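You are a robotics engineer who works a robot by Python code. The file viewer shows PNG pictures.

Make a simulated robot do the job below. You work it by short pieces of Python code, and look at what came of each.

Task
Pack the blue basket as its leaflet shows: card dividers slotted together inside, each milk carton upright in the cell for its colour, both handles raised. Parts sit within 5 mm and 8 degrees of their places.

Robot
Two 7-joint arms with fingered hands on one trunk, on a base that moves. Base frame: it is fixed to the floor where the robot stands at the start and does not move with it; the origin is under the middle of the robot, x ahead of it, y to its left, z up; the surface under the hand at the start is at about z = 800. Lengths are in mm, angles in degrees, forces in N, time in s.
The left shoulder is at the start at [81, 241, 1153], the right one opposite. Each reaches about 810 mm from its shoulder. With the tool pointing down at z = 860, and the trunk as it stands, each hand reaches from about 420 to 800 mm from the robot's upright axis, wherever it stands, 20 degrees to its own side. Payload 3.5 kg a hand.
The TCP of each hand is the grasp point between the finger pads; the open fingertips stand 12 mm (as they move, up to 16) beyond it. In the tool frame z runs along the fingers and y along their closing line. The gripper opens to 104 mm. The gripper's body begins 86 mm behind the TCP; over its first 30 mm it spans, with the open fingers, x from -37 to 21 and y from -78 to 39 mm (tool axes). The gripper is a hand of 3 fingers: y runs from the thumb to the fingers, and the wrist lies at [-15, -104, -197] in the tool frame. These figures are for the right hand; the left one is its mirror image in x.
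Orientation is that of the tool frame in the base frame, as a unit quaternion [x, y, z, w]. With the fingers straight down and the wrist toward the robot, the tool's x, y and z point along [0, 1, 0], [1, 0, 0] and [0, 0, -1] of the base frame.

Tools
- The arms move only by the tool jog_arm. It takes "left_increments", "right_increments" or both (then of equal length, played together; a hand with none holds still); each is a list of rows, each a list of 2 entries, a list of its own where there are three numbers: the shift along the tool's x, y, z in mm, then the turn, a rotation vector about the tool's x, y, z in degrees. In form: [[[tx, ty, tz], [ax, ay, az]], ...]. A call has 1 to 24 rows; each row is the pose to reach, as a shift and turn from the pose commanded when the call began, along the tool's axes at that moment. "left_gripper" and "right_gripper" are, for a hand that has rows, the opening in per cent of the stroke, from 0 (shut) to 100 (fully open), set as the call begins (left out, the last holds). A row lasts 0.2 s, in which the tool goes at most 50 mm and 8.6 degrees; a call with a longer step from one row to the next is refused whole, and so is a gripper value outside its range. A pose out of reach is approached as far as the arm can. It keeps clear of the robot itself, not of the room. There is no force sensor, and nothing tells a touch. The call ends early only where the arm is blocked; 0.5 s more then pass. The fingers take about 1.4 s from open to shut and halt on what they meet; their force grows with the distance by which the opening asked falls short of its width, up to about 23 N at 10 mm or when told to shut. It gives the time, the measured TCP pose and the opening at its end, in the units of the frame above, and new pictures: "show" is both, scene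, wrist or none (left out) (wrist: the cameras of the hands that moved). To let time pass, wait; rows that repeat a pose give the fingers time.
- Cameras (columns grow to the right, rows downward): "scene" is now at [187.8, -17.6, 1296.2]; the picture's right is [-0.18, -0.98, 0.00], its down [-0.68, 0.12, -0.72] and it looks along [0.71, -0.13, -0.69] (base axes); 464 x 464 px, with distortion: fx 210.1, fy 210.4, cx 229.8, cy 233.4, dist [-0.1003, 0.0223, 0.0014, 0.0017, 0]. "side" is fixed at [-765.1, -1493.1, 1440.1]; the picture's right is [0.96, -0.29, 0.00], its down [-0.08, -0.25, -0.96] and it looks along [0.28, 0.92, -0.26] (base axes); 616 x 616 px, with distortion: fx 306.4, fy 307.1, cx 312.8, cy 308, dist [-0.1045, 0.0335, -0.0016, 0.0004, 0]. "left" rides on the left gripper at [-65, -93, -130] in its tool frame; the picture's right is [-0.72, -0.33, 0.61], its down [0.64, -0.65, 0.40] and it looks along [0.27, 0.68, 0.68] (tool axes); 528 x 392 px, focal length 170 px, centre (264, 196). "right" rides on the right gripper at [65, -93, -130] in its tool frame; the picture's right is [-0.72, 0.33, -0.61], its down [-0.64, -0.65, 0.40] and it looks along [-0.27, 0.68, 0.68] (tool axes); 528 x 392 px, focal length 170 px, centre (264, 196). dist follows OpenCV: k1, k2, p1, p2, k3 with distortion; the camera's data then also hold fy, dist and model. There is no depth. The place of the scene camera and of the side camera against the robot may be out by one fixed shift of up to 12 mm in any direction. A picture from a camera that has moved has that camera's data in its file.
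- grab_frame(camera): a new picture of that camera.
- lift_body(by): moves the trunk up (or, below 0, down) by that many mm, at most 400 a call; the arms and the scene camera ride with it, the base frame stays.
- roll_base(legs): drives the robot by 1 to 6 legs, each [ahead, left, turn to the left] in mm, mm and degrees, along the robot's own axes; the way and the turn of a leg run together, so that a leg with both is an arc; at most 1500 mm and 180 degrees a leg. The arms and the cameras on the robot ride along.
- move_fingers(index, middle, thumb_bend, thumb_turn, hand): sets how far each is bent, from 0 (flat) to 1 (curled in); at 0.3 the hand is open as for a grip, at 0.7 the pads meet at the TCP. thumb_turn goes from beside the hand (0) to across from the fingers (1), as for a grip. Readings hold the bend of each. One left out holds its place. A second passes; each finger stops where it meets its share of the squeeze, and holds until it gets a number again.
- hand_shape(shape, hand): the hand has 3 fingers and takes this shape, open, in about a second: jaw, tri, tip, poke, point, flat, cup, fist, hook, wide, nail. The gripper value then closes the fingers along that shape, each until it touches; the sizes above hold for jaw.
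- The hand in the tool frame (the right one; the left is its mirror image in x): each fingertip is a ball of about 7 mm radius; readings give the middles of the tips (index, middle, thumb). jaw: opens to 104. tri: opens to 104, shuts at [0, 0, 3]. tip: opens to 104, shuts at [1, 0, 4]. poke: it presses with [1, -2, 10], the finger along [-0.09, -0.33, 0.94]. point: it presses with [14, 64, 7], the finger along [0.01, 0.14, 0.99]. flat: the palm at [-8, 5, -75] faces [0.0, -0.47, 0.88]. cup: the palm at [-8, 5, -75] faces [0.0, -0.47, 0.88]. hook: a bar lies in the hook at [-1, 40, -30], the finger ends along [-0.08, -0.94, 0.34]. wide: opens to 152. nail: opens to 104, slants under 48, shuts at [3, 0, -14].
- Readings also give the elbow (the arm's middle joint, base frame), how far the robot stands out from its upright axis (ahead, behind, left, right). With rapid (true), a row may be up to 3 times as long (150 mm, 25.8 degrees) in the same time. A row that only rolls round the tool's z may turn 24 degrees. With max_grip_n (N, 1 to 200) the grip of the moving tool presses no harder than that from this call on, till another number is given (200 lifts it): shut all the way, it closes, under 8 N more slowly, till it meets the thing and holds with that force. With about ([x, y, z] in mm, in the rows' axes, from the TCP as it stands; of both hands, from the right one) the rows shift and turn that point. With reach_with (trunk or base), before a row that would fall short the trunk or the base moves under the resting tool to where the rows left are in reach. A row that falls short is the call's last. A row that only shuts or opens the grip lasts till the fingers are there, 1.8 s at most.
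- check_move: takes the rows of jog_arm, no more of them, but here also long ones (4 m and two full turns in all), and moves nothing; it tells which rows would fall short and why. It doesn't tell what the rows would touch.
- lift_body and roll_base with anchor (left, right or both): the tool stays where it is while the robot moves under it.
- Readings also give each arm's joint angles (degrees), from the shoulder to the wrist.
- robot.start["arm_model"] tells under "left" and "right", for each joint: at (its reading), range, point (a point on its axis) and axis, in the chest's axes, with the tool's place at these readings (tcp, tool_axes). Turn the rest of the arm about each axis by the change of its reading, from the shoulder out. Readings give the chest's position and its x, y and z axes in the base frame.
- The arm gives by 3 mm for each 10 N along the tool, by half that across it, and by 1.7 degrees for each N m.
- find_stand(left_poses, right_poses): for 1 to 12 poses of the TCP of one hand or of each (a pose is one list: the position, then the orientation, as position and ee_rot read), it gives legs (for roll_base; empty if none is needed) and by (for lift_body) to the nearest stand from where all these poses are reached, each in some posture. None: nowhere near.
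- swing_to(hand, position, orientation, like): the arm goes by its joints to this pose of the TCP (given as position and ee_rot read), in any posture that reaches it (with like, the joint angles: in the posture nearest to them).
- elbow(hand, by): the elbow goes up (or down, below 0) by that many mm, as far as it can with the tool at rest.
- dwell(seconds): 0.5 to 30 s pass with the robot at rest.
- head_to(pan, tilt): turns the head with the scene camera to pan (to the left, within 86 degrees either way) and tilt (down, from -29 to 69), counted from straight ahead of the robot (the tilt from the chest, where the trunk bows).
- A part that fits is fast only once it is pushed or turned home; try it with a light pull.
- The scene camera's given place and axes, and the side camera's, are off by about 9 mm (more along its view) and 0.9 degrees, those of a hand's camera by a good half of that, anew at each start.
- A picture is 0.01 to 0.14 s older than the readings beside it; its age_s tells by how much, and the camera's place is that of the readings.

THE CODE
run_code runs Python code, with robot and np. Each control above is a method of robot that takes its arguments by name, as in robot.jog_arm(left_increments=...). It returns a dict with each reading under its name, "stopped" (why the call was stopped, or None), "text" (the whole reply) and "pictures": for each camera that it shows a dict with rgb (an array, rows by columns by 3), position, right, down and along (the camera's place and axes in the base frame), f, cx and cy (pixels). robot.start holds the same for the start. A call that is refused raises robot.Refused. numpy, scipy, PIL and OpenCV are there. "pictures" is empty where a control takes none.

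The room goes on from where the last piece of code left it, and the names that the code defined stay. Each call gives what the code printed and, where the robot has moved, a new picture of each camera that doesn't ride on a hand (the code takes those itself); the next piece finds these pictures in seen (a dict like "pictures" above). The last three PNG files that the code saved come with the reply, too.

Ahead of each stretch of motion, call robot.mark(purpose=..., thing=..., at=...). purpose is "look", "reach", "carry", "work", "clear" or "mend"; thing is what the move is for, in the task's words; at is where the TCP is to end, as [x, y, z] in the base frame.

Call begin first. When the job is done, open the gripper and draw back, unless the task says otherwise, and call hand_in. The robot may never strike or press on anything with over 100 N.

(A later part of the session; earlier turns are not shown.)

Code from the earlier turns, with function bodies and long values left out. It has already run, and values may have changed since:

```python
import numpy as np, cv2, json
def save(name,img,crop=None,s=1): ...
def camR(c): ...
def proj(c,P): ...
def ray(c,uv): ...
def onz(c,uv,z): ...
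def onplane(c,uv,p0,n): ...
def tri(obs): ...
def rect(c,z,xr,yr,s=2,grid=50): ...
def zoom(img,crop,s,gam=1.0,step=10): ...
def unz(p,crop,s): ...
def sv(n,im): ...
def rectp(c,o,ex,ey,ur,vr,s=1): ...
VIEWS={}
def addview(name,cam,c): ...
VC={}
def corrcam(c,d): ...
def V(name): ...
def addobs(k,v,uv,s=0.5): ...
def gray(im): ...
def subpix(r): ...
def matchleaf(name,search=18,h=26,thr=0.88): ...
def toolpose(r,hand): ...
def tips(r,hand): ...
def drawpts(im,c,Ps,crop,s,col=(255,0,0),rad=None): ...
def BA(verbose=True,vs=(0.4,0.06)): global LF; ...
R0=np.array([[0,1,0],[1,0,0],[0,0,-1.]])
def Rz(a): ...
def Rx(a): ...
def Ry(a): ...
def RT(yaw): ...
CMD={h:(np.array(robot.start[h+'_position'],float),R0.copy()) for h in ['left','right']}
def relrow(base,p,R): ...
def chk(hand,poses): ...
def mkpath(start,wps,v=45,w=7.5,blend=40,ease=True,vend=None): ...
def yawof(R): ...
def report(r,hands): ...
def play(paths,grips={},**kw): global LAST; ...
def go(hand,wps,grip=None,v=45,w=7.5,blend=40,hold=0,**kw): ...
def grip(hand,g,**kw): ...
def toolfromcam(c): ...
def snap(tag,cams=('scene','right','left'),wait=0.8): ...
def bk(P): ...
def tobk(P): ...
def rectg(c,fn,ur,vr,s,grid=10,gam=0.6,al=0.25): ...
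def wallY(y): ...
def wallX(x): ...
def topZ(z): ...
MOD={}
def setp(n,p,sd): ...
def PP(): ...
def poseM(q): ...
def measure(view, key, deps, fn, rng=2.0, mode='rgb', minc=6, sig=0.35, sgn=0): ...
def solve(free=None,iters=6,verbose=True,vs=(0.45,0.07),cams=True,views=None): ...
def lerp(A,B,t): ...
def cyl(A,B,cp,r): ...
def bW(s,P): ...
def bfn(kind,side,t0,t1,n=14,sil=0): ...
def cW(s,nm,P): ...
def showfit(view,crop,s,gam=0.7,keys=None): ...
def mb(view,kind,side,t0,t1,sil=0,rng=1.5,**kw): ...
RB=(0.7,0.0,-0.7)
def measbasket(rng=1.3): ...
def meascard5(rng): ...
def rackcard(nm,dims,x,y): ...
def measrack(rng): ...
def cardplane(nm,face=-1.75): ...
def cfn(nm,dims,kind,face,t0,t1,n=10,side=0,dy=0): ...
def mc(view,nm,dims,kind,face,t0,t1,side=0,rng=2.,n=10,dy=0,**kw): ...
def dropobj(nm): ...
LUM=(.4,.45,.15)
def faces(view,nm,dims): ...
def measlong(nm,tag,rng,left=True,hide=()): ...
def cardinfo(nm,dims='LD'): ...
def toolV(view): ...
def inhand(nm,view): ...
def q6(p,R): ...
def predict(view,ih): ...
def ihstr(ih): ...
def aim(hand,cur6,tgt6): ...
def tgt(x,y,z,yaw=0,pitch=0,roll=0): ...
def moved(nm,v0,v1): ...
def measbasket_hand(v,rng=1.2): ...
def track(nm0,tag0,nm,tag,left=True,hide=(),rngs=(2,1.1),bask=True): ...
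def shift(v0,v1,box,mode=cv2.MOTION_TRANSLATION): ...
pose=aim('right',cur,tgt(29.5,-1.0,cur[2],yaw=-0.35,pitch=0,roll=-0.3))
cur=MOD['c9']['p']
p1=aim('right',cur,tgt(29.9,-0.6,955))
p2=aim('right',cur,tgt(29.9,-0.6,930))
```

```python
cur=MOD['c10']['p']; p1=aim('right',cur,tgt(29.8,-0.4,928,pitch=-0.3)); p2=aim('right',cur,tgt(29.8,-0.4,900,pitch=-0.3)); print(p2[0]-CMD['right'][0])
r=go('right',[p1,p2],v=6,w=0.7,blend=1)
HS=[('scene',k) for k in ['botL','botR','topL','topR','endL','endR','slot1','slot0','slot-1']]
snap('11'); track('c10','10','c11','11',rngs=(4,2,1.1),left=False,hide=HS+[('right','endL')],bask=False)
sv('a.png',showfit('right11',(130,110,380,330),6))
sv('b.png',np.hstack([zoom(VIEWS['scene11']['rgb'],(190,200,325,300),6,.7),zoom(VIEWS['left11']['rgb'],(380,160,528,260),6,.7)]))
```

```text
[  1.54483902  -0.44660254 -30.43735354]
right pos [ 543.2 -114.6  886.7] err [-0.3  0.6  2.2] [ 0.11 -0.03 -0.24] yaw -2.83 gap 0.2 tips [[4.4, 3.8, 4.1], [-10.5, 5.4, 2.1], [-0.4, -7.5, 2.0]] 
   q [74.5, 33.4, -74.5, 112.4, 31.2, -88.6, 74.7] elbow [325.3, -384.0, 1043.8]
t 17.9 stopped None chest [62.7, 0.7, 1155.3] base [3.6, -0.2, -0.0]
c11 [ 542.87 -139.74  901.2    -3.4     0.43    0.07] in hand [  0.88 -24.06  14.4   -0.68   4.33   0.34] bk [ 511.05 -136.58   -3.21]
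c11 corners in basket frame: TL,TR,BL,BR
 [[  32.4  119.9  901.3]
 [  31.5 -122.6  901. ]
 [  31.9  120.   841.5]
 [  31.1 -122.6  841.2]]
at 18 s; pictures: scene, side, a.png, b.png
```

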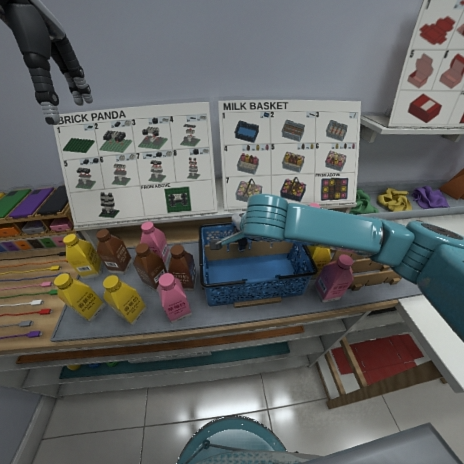

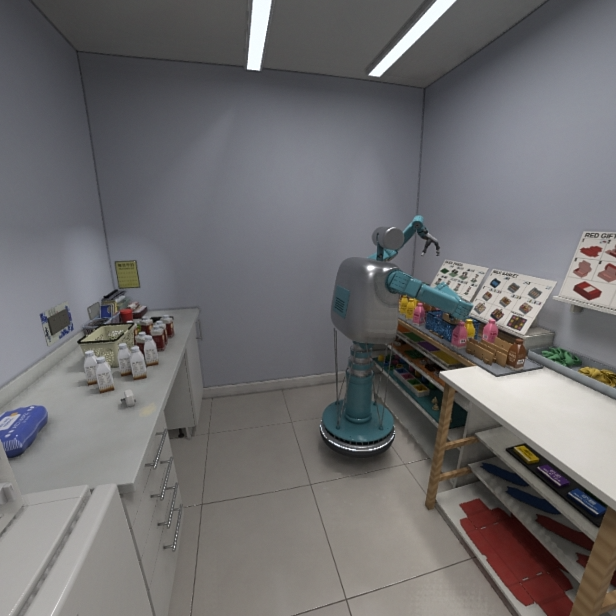

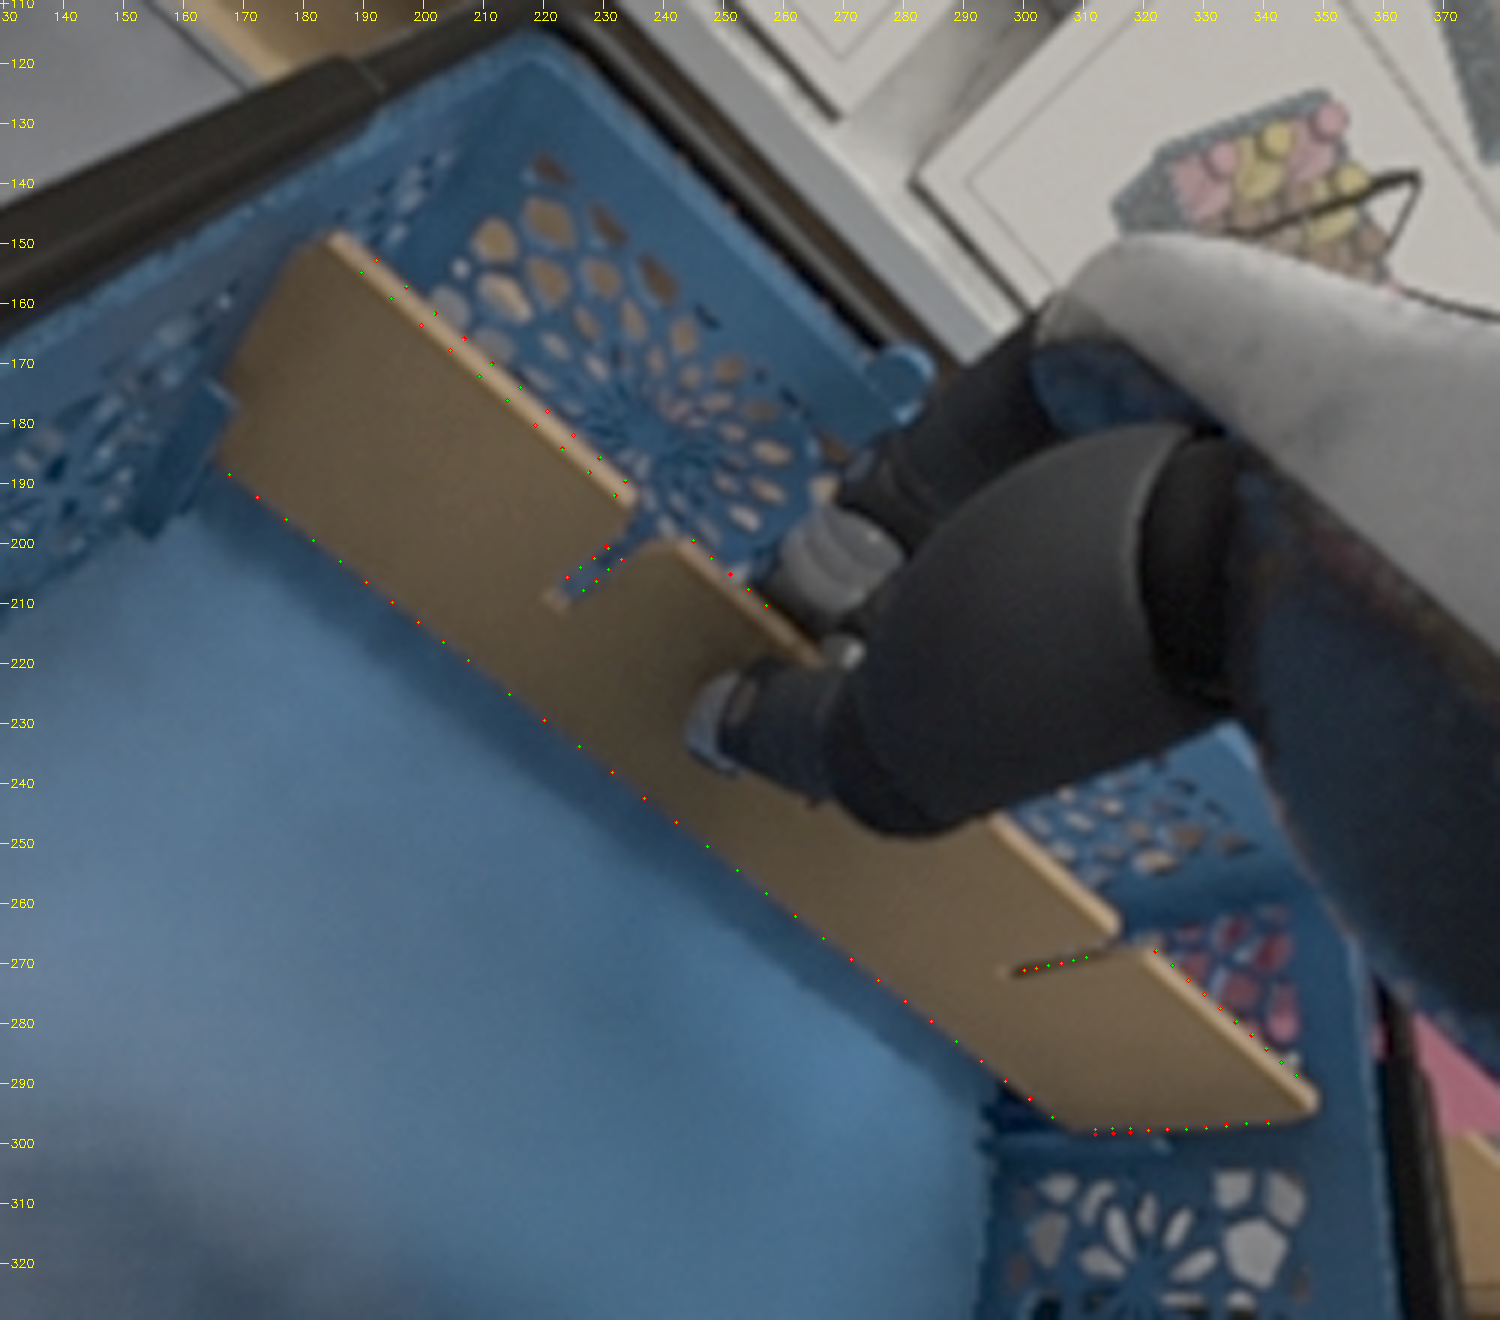

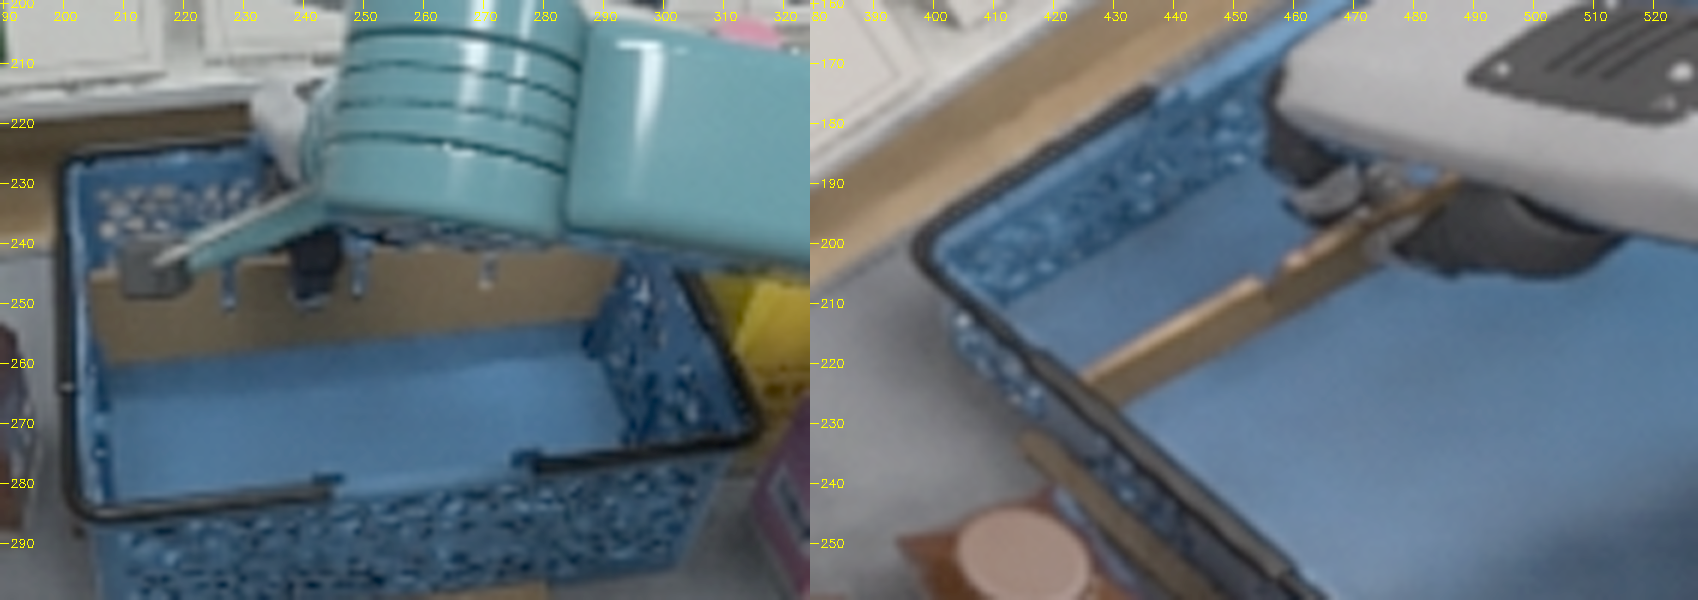

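```python
p,R=CMD['right']
r=go('right',[(p+[-0.8,0.3,-29],R)],v=7)
snap('12'); track('c11','11','c12','12',rngs=(4,2,1.1),left=False,hide=HS+[('right','endL'),('right','endR')],bask=False)
sv('a.png',showfit('right12',(130,110,380,330),6))
```

```text
right pos [ 544.  -114.9  857.3] err [ 1.3 -0.   1.8] [ 0.19 -0.12 -0.33] yaw -2.92 gap 0.2 tips [[4.4, 3.8, 4.1], [-10.5, 5.4, 2.1], [-1.6, -6.2, 1.7]] 
   q [72.0, 33.2, -77.1, 110.5, 27.8, -85.2, 76.1] elbow [321.3, -383.4, 1035.8]
t 19.6 stopped None chest [61.7, 0.2, 1155.5] base [3.6, -0.2, -0.0]
c12 [ 541.45 -138.55  873.56   -3.31   -0.03    0.03] in hand [  0.56 -24.21  14.97  -0.52   3.86   0.26] bk [ 511.15 -136.58   -3.21]
c12 corners in basket frame: TL,TR,BL,BR
 [[  30.6  121.   873.6]
 [  30.1 -121.6  873.5]
 [  30.6  121.1  813.7]
 [  30.2 -121.5  813.6]]
at 20 s; pictures: scene, side, a.png
```

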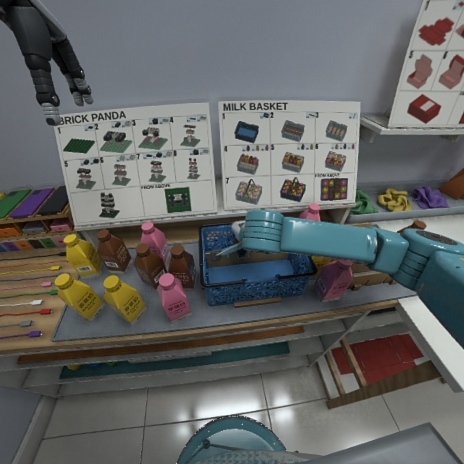

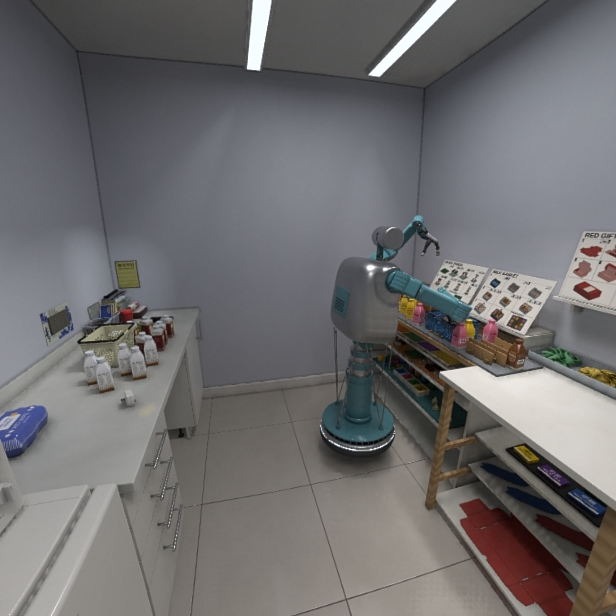

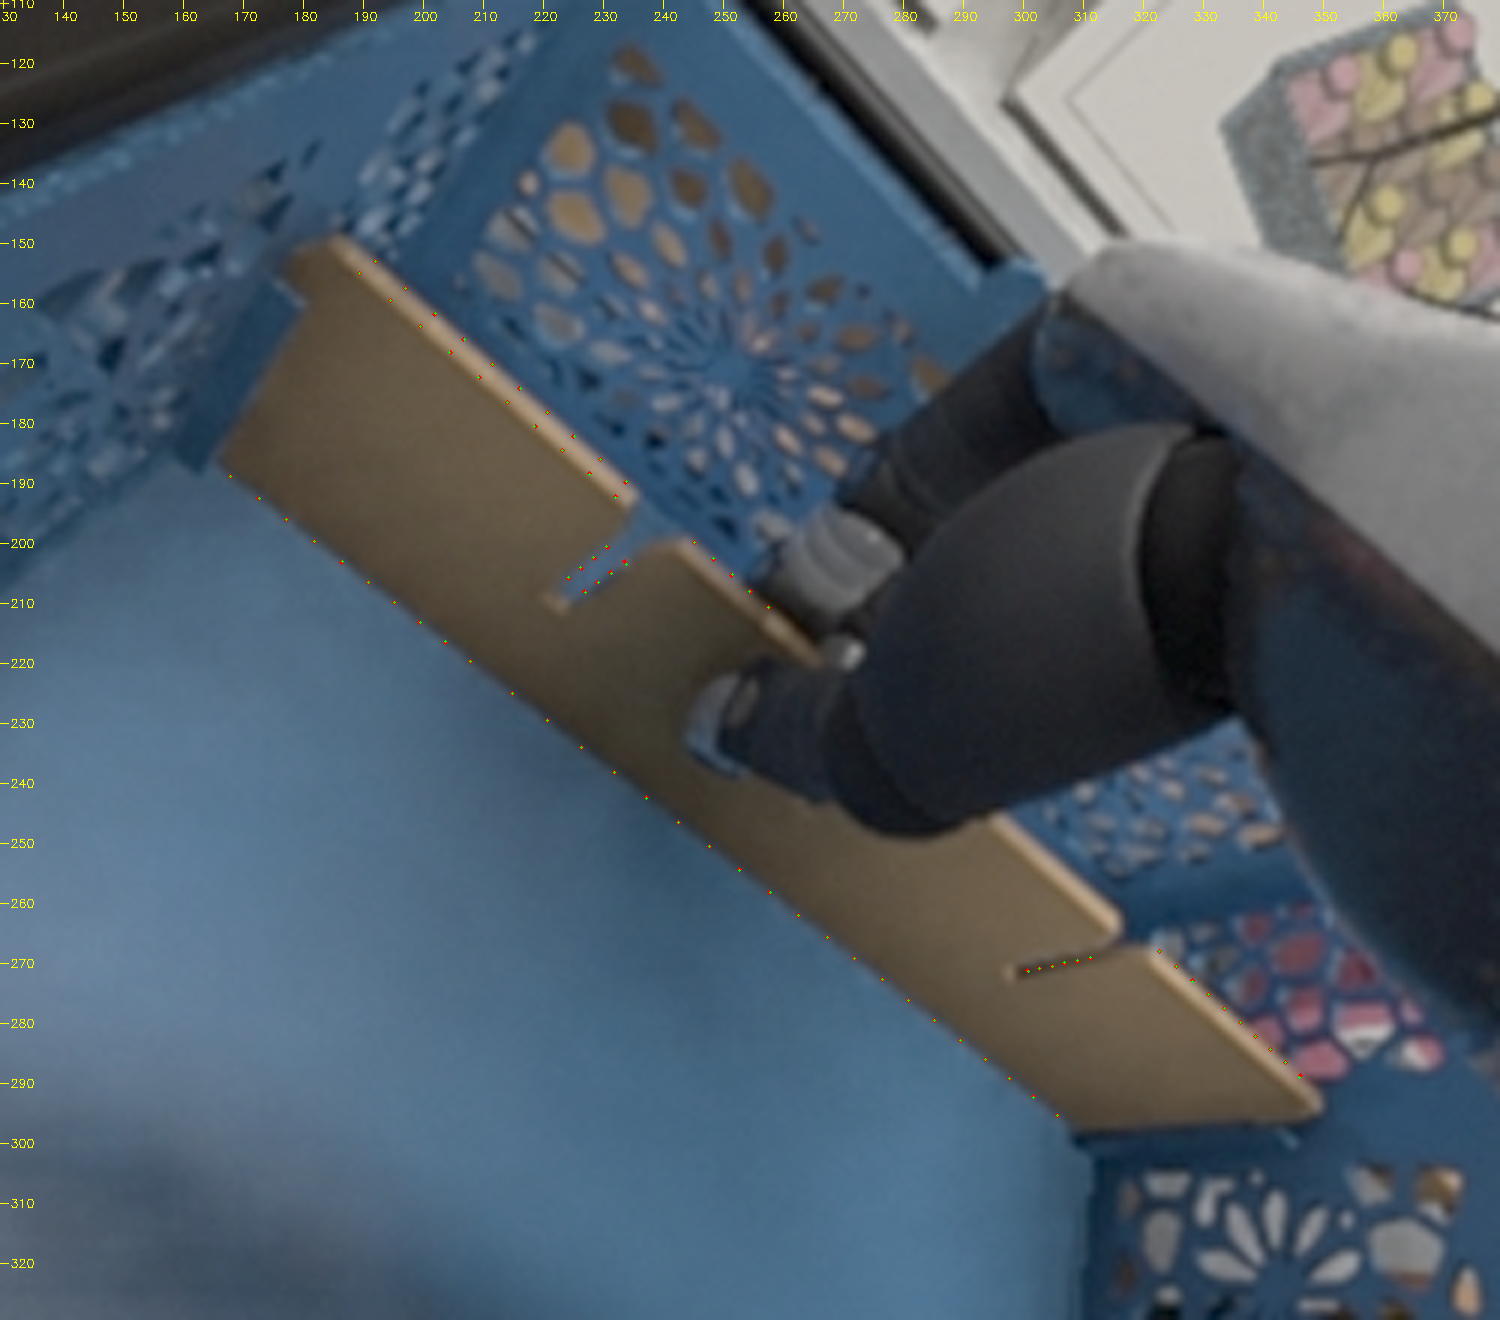

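```python
def ihmake(x,y,z,yaw,pitch,roll):
    p,R=poseM([x,y,z,yaw,pitch,roll]); return R0.T@p,R0.T@R
def toolfor(obj6,ih):
    q,Q=poseM(obj6); R=Q@ih[1].T; return q-R@ih[0],R
IHL=ihmake(1.0,-23.5,13.5,-0.2,4.0,0)
gD2=toolfor([447.5,-463.9,867.8,-3.3,0,0],IHL); print(gD2[0])
p,R=CMD['right']
robot.mark(purpose='clear',thing='long card divider',at=[543,-115,985])
path=[(p+[0,0,-1],R)]*2
r=play({'right':path+mkpath(path[-1],[(p+[0,0,60],R)],v=30)},{'right':18})
snap('13',('right',))
robot.mark(purpose='reach',thing='second long card divider',at=gD2[0].round().tolist())
r=go('right',[(p+[-10,-10,135],R),(gD2[0]+[5,15,135],gD2[1]),(gD2[0]+[0,0,38],gD2[1])],v=48,blend=50)
snap('14',('scene','right','left'))
sv('a.png',zoom(VIEWS['right13']['rgb'],(60,110,380,392),4,.7)); sv('b.png',zoom(VIEWS['right14']['rgb'],(60,110,380,392),4,.7)); sv('c.png',zoom(VIEWS['scene14']['rgb'],(190,200,440,320),6,.7))
```

```text
[ 448.71509768 -440.43466992  854.25740713]
right pos [ 541.3 -114.   915. ] err [-1.4  0.9 -0.5] [ 0.11 -0.03 -0.24] yaw -2.83 gap 18.5 tips [[5.6, 15.9, 4.3], [-10.5, 15.7, 3.6], [0.2, -16.9, 3.1]] 
   q [78.0, 33.4, -73.5, 114.1, 34.9, -91.4, 74.7] elbow [331.6, -384.5, 1061.0]
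t 21.0 stopped None chest [61.7, 0.8, 1155.4] base [3.6, -0.2, -0.0]
right pos [ 451.5 -440.1  893.7] err [2.8 0.3 1.4] [0.04 0.19 0.26] yaw -2.84 gap 18.9 tips [[5.6, 15.9, 4.3], [-10.5, 15.7, 3.6], [0.2, -16.9, 3.1]] 
   q [59.2, 96.3, -66.7, 121.5, 54.0, -40.6, 47.5] elbow [82.0, -542.0, 1165.3]
t 23.7 stopped None chest [62.0, -0.3, 1155.3] base [3.6, -0.2, -0.0]
at 24 s; pictures: scene, side, a.png, b.png, c.png
```

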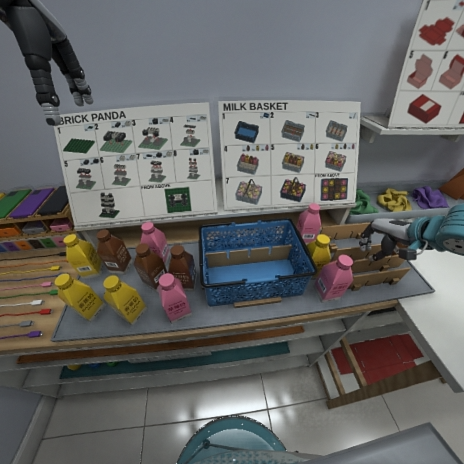

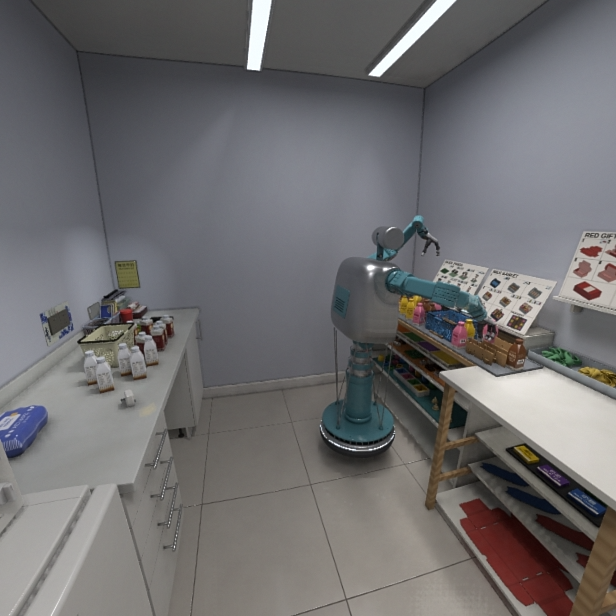

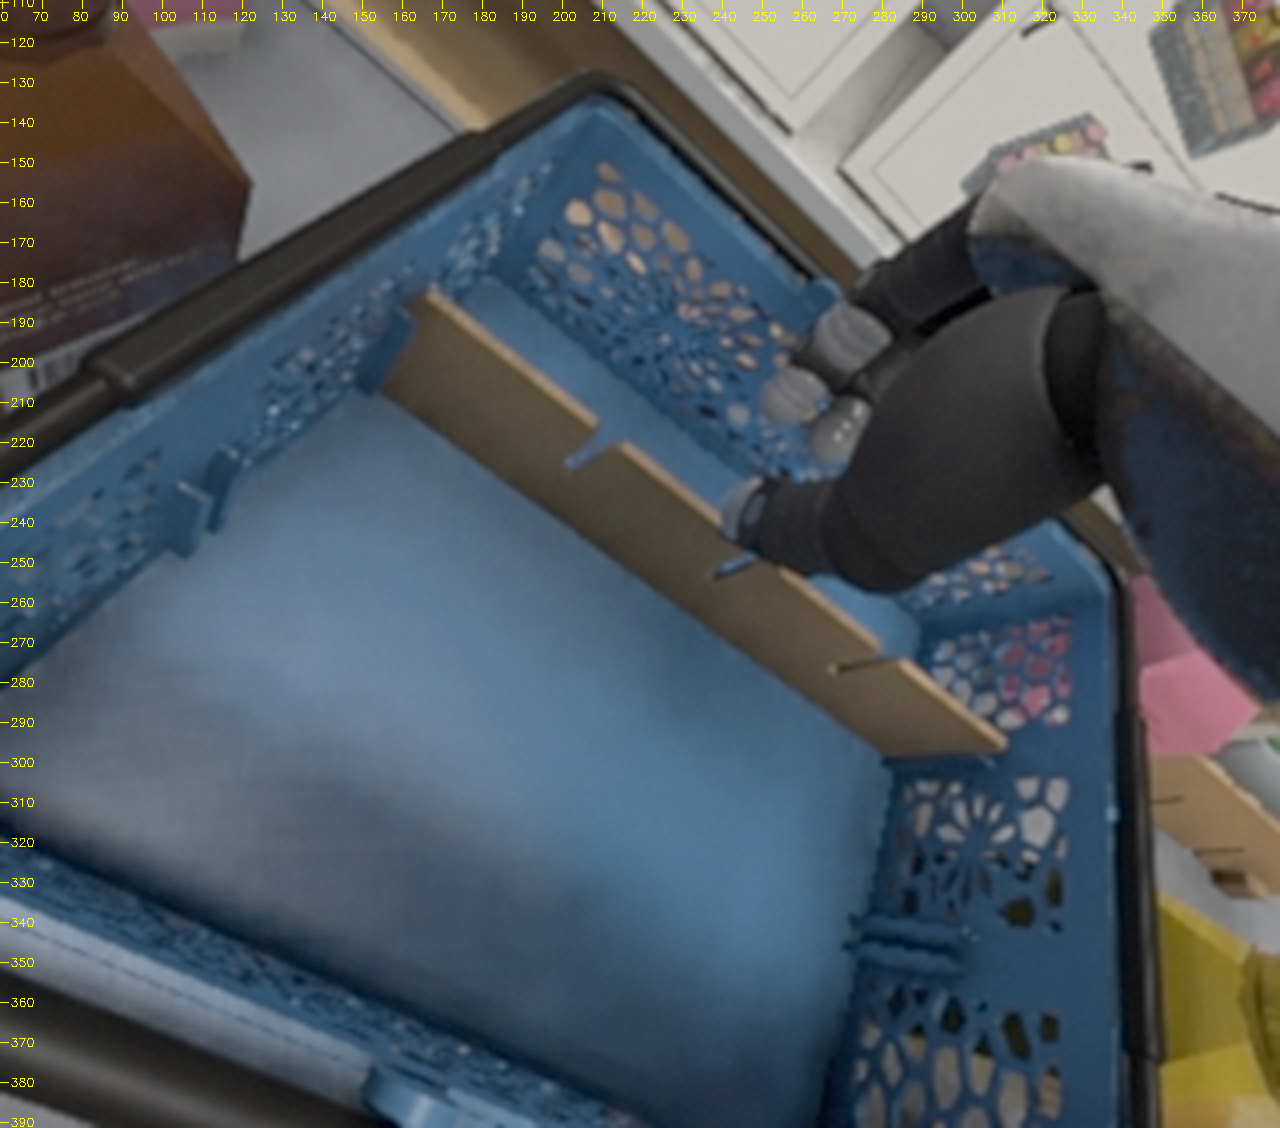

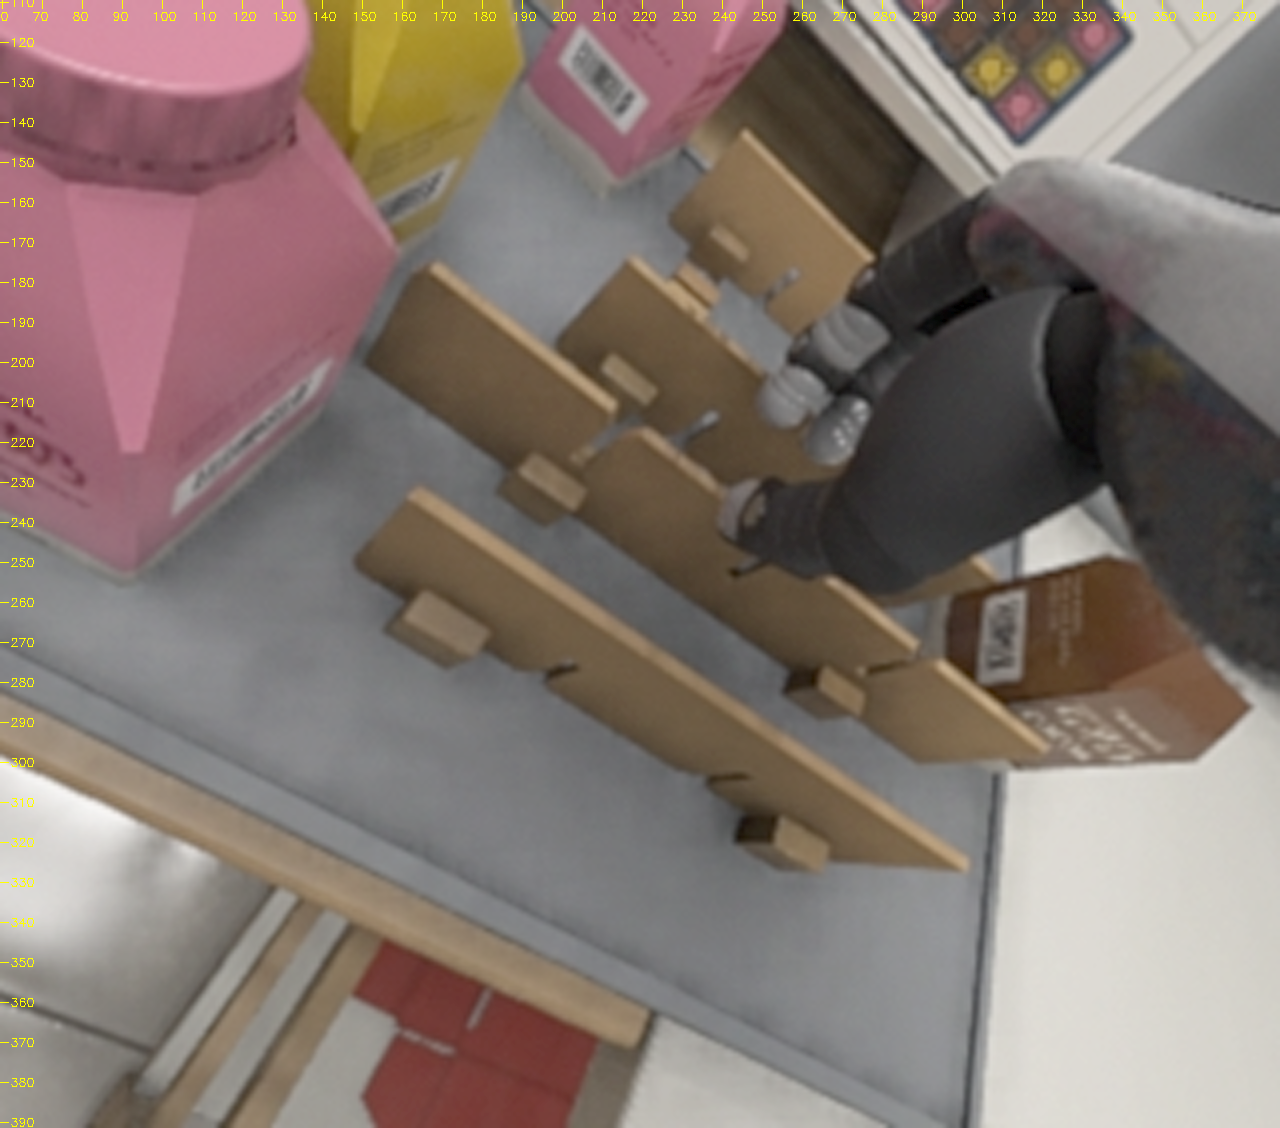

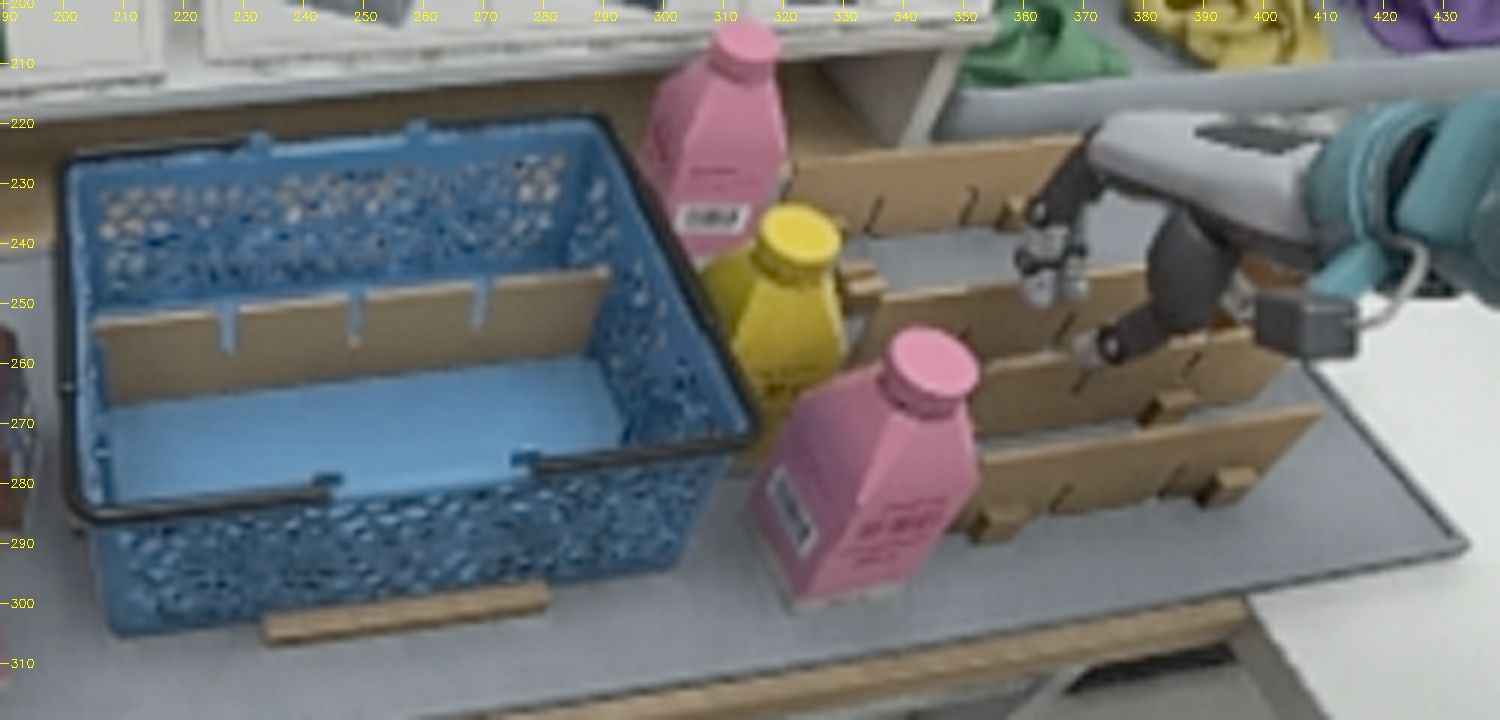

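```python
for v in ['right13','right14','scene14','left14']: matchleaf(v,search=6,thr=0.93)
setp('A',MOD['c12']['p'],[3,3,3,1,2,1])
dropobj('D2'); setp('D2',[447.5,-463.9,867.8,-3.3,0,0],[5,5,3,1,3,0.05])
def measA(g):
    dropobj('A')
    for v in ['right13','scene14']:
        for t in [(66,112),(-112,-66)]+([(8,50),(-50,-8)] if v[0]=='s' else [(36,52)]): mc(v,'A','LD','top',1,*t,rng=g,mode=RB if v[0]=='s' else 'rgb')
        mc(v,'A','LD','bot',-1,-108,108,rng=g,n=20,mode=RB if v[0]=='s' else 'rgb')
    mc('right13','A','LD','top',-1,66,112,rng=1.1,mode=LUM); mc('right13','A','LD','slot',-1,10,25,side=-1,rng=1.2,mode='dark',n=6,minc=4)
    for dy in (1,-1): mc('right13','A','LD','slot',-1,10,22,side=1,dy=dy,rng=1.2,n=4)
    mc('left14','A','LD','top',1,66,105,rng=g); mc('left14','A','LD','top',1,-50,50,rng=g); mc('left14','A','LD','bot',-1,-100,90,rng=g,n=20)
def measshortrack(v,nm,g):
    mc(v,nm,'SD','top',1,-40,82,rng=g,mode=RB); mc(v,nm,'SD','top',-1,-80,82,rng=1.2,mode=LUM); mc(v,nm,'SD','bot',-1,-20,20,rng=g); mc(v,nm,'SD','end',-1,8,50,side=1,rng=g); mc(v,nm,'SD','end',-1,8,50,side=-1,rng=g)
    for s_ in (.5,-.5): mc(v,nm,'SD','slot',-1,33,46,side=s_,rng=1.5,mode='dark',n=4,minc=4)
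MOD['SD']['p0'][:]=[87.7,59.8,1.75,59]; MOD['SD']['sd'][:]=[1.5,.3,.1,.15]
for g in (2.5,1.1):
    measA(g); measbasket_hand('right13')
    measlong('D2','14',g,left=False,hide=HS+[('right','botL'),('right','botR'),('right','topM')]); mc('right14','D2','LD','bot',-1,75,115,rng=g); mc('right14','D2','LD','bot',-1,-115,-80,rng=g); mc('right14','D2','LD','bot',-1,-40,35,rng=g)
    for f in (1,-1):
        for t in [(75,112),(8,45),(-45,-8),(-112,-75)]: mc('right1','D2','LD','top',f,*t,rng=g,mode=RB)
    measshortrack('right14','D1',g)
    solve(verbose=0,iters=4)
for k in ['bk','A','D2','D1','D3','LD','SD']: print(k,MOD[k]['p'].round(2))
cardinfo('A'); print(toolV('right14')[0],CMD['right'][0],VC['right14'].round(2),VC['right13'].round(2))
gD2=toolfor(np.r_[MOD['D2']['p'][:4],0,0],IHL); print(gD2[0])
sv('a.png',showfit('right14',(130,150,340,340),6))
```

```text
bk [ 511.44 -136.69   -3.18]
A [ 540.37 -138.89  873.51   -3.28   -0.76   -0.35]
D2 [ 448.03 -463.52  867.51   -3.27   -0.72    0.  ]
D1 [ 403.38 -461.9   866.6    -3.18   -0.37    0.  ]
D3 [ 493.11 -467.08  867.44   -3.24   -0.92   -0.  ]
LD [121.25  59.93   1.78  58.99]
SD [87.27 59.82  1.72 59.01]
A corners in basket frame: TL,TR,BL,BR
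 [[  29.2  120.7  872.8]
 [  28.8 -121.8  874.2]
 [  30.   120.3  812.9]
 [  29.6 -122.2  814.3]]
[ 451.57278809 -439.81953331  892.65848736] [ 448.71509768 -440.43466992  892.25740713] [-0.42  0.02 -0.88  0.05 -0.08 -0.05] [-0.11 -0.23 -0.94  0.04  0.01  0.03]
[ 449.23170726 -440.05416528  853.9694581 ]
at 24 s; pictures: a.png
```

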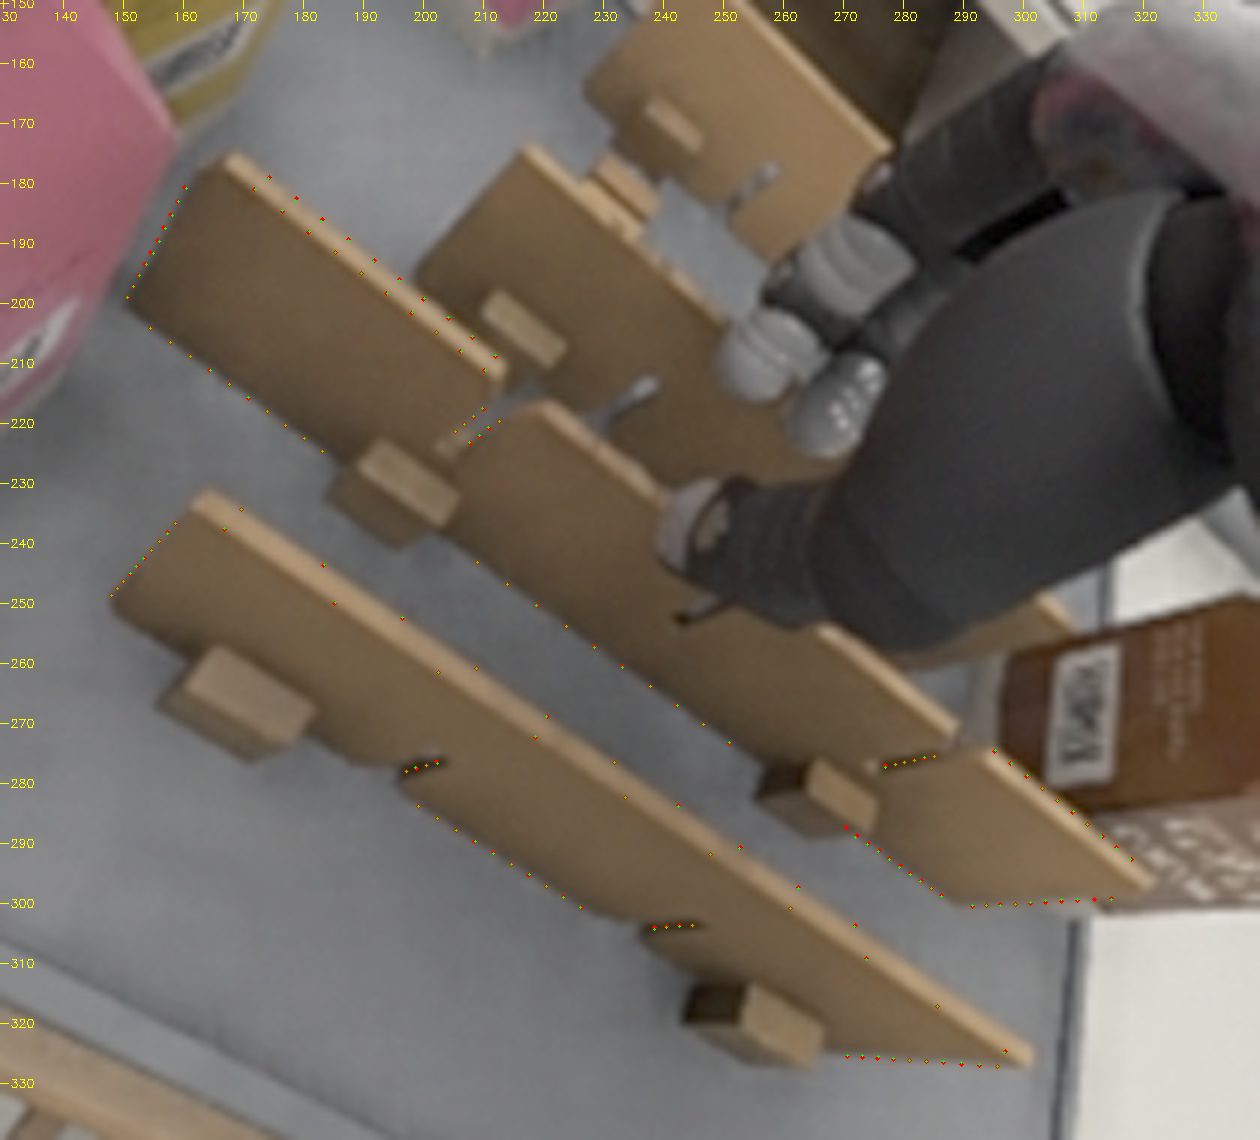

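```python
r=go('right',[(gD2[0]+[-0.7,0,0],gD2[1])],v=14)
r=grip('right',0)
snap('15',('right',),0.3)
hov=toolfor(tgt(-29.3,-0.8,990),ihmake(1.0,-24,13.8,-0.2,4.3,1.3)); print(hov[0])
robot.mark(purpose='carry',thing='second long card divider',at=(hov[0]+[0,0,-117]).round().tolist())
p,R=CMD['right']
path=mkpath((p,R),[(p+[0,0,172],R),(np.r_[hov[0][:2],1026],hov[1]),hov],v=40,blend=22)
r=play({'right':path})
snap('16')
setp('c16',predict('right16',ihmake(1.0,-24,13.8,-0.2,4.3,1.3)),[10,10,10,3,6,3])
for v in ['right16','scene16','left16']: matchleaf(v,search=6,thr=0.93)
for g in (4,2,1.1):
    measlong('c16','16',g,hide=[('scene','botL'),('scene','botR')] if g>3 else []); solve(free=['c16'],cams=False,verbose=0)
print(MOD['c16']['p'].round(2),ihstr(inhand('c16','right16'))); cardinfo('c16')
sv('a.png',showfit('right16',(60,110,380,392),5)); sv('b.png',np.hstack([showfit('scene16',(190,200,325,300),6),showfit('left16',(380,160,528,260),6)]))
```

```text
right pos [ 448.1 -439.7  854.7] err [-0.4  0.4  0.7] [-0.28  0.2  -0.1 ] yaw -3.15 gap 18.9 tips [[5.6, 15.9, 4.3], [-10.5, 15.7, 3.6], [0.2, -16.9, 3.1]] 
   q [55.9, 94.0, -70.6, 119.6, 44.6, -36.4, 54.2] elbow [92.7, -543.2, 1155.0]
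t 24.9 stopped None chest [62.0, -0.3, 1155.4] base [3.6, -0.2, -0.0]
right pos [ 448.1 -439.6  854.9] err [-0.4  0.5  0.9] [-0.28  0.2  -0.1 ] yaw -3.15 gap 0.5 tips [[4.5, 5.3, 4.0], [-10.1, 4.8, 3.0], [-0.7, -6.8, 1.9]] 
   q [55.9, 94.0, -70.6, 119.6, 44.7, -36.4, 54.2] elbow [92.2, -541.5, 1157.3]
t 26.4 stopped None chest [62.0, -0.3, 1155.4] base [3.6, -0.2, -0.0]
[ 483.4052886  -112.22160433  975.61673491]
right pos [ 482.6 -113.1  974.7] err [-0.8 -0.9 -0.9] [ 0.29  0.04 -0.06] yaw -2.96 gap 0.0 tips [[7.2, 4.0, 4.7], [-11.7, 5.8, 3.3], [-0.7, -6.8, 1.9]] 
   q [91.6, 35.9, -78.6, 127.7, 46.7, -100.3, 86.2] elbow [339.7, -392.9, 1120.1]
t 30.1 stopped None chest [62.0, 1.0, 1155.8] base [3.6, -0.2, -0.0]
[ 482.54 -136.36  993.17   -1.41    1.77   -2.11] [  1.72 -23.92  16.57   1.57   6.12  -1.02]
c16 corners in basket frame: TL,TR,BL,BR
 [[ -32.8  119.8  988.7]
 [ -25.  -122.4  997.6]
 [ -34.5  117.6  928.9]
 [ -26.8 -124.6  937.8]]
at 30 s; pictures: scene, side, a.png, b.png
```

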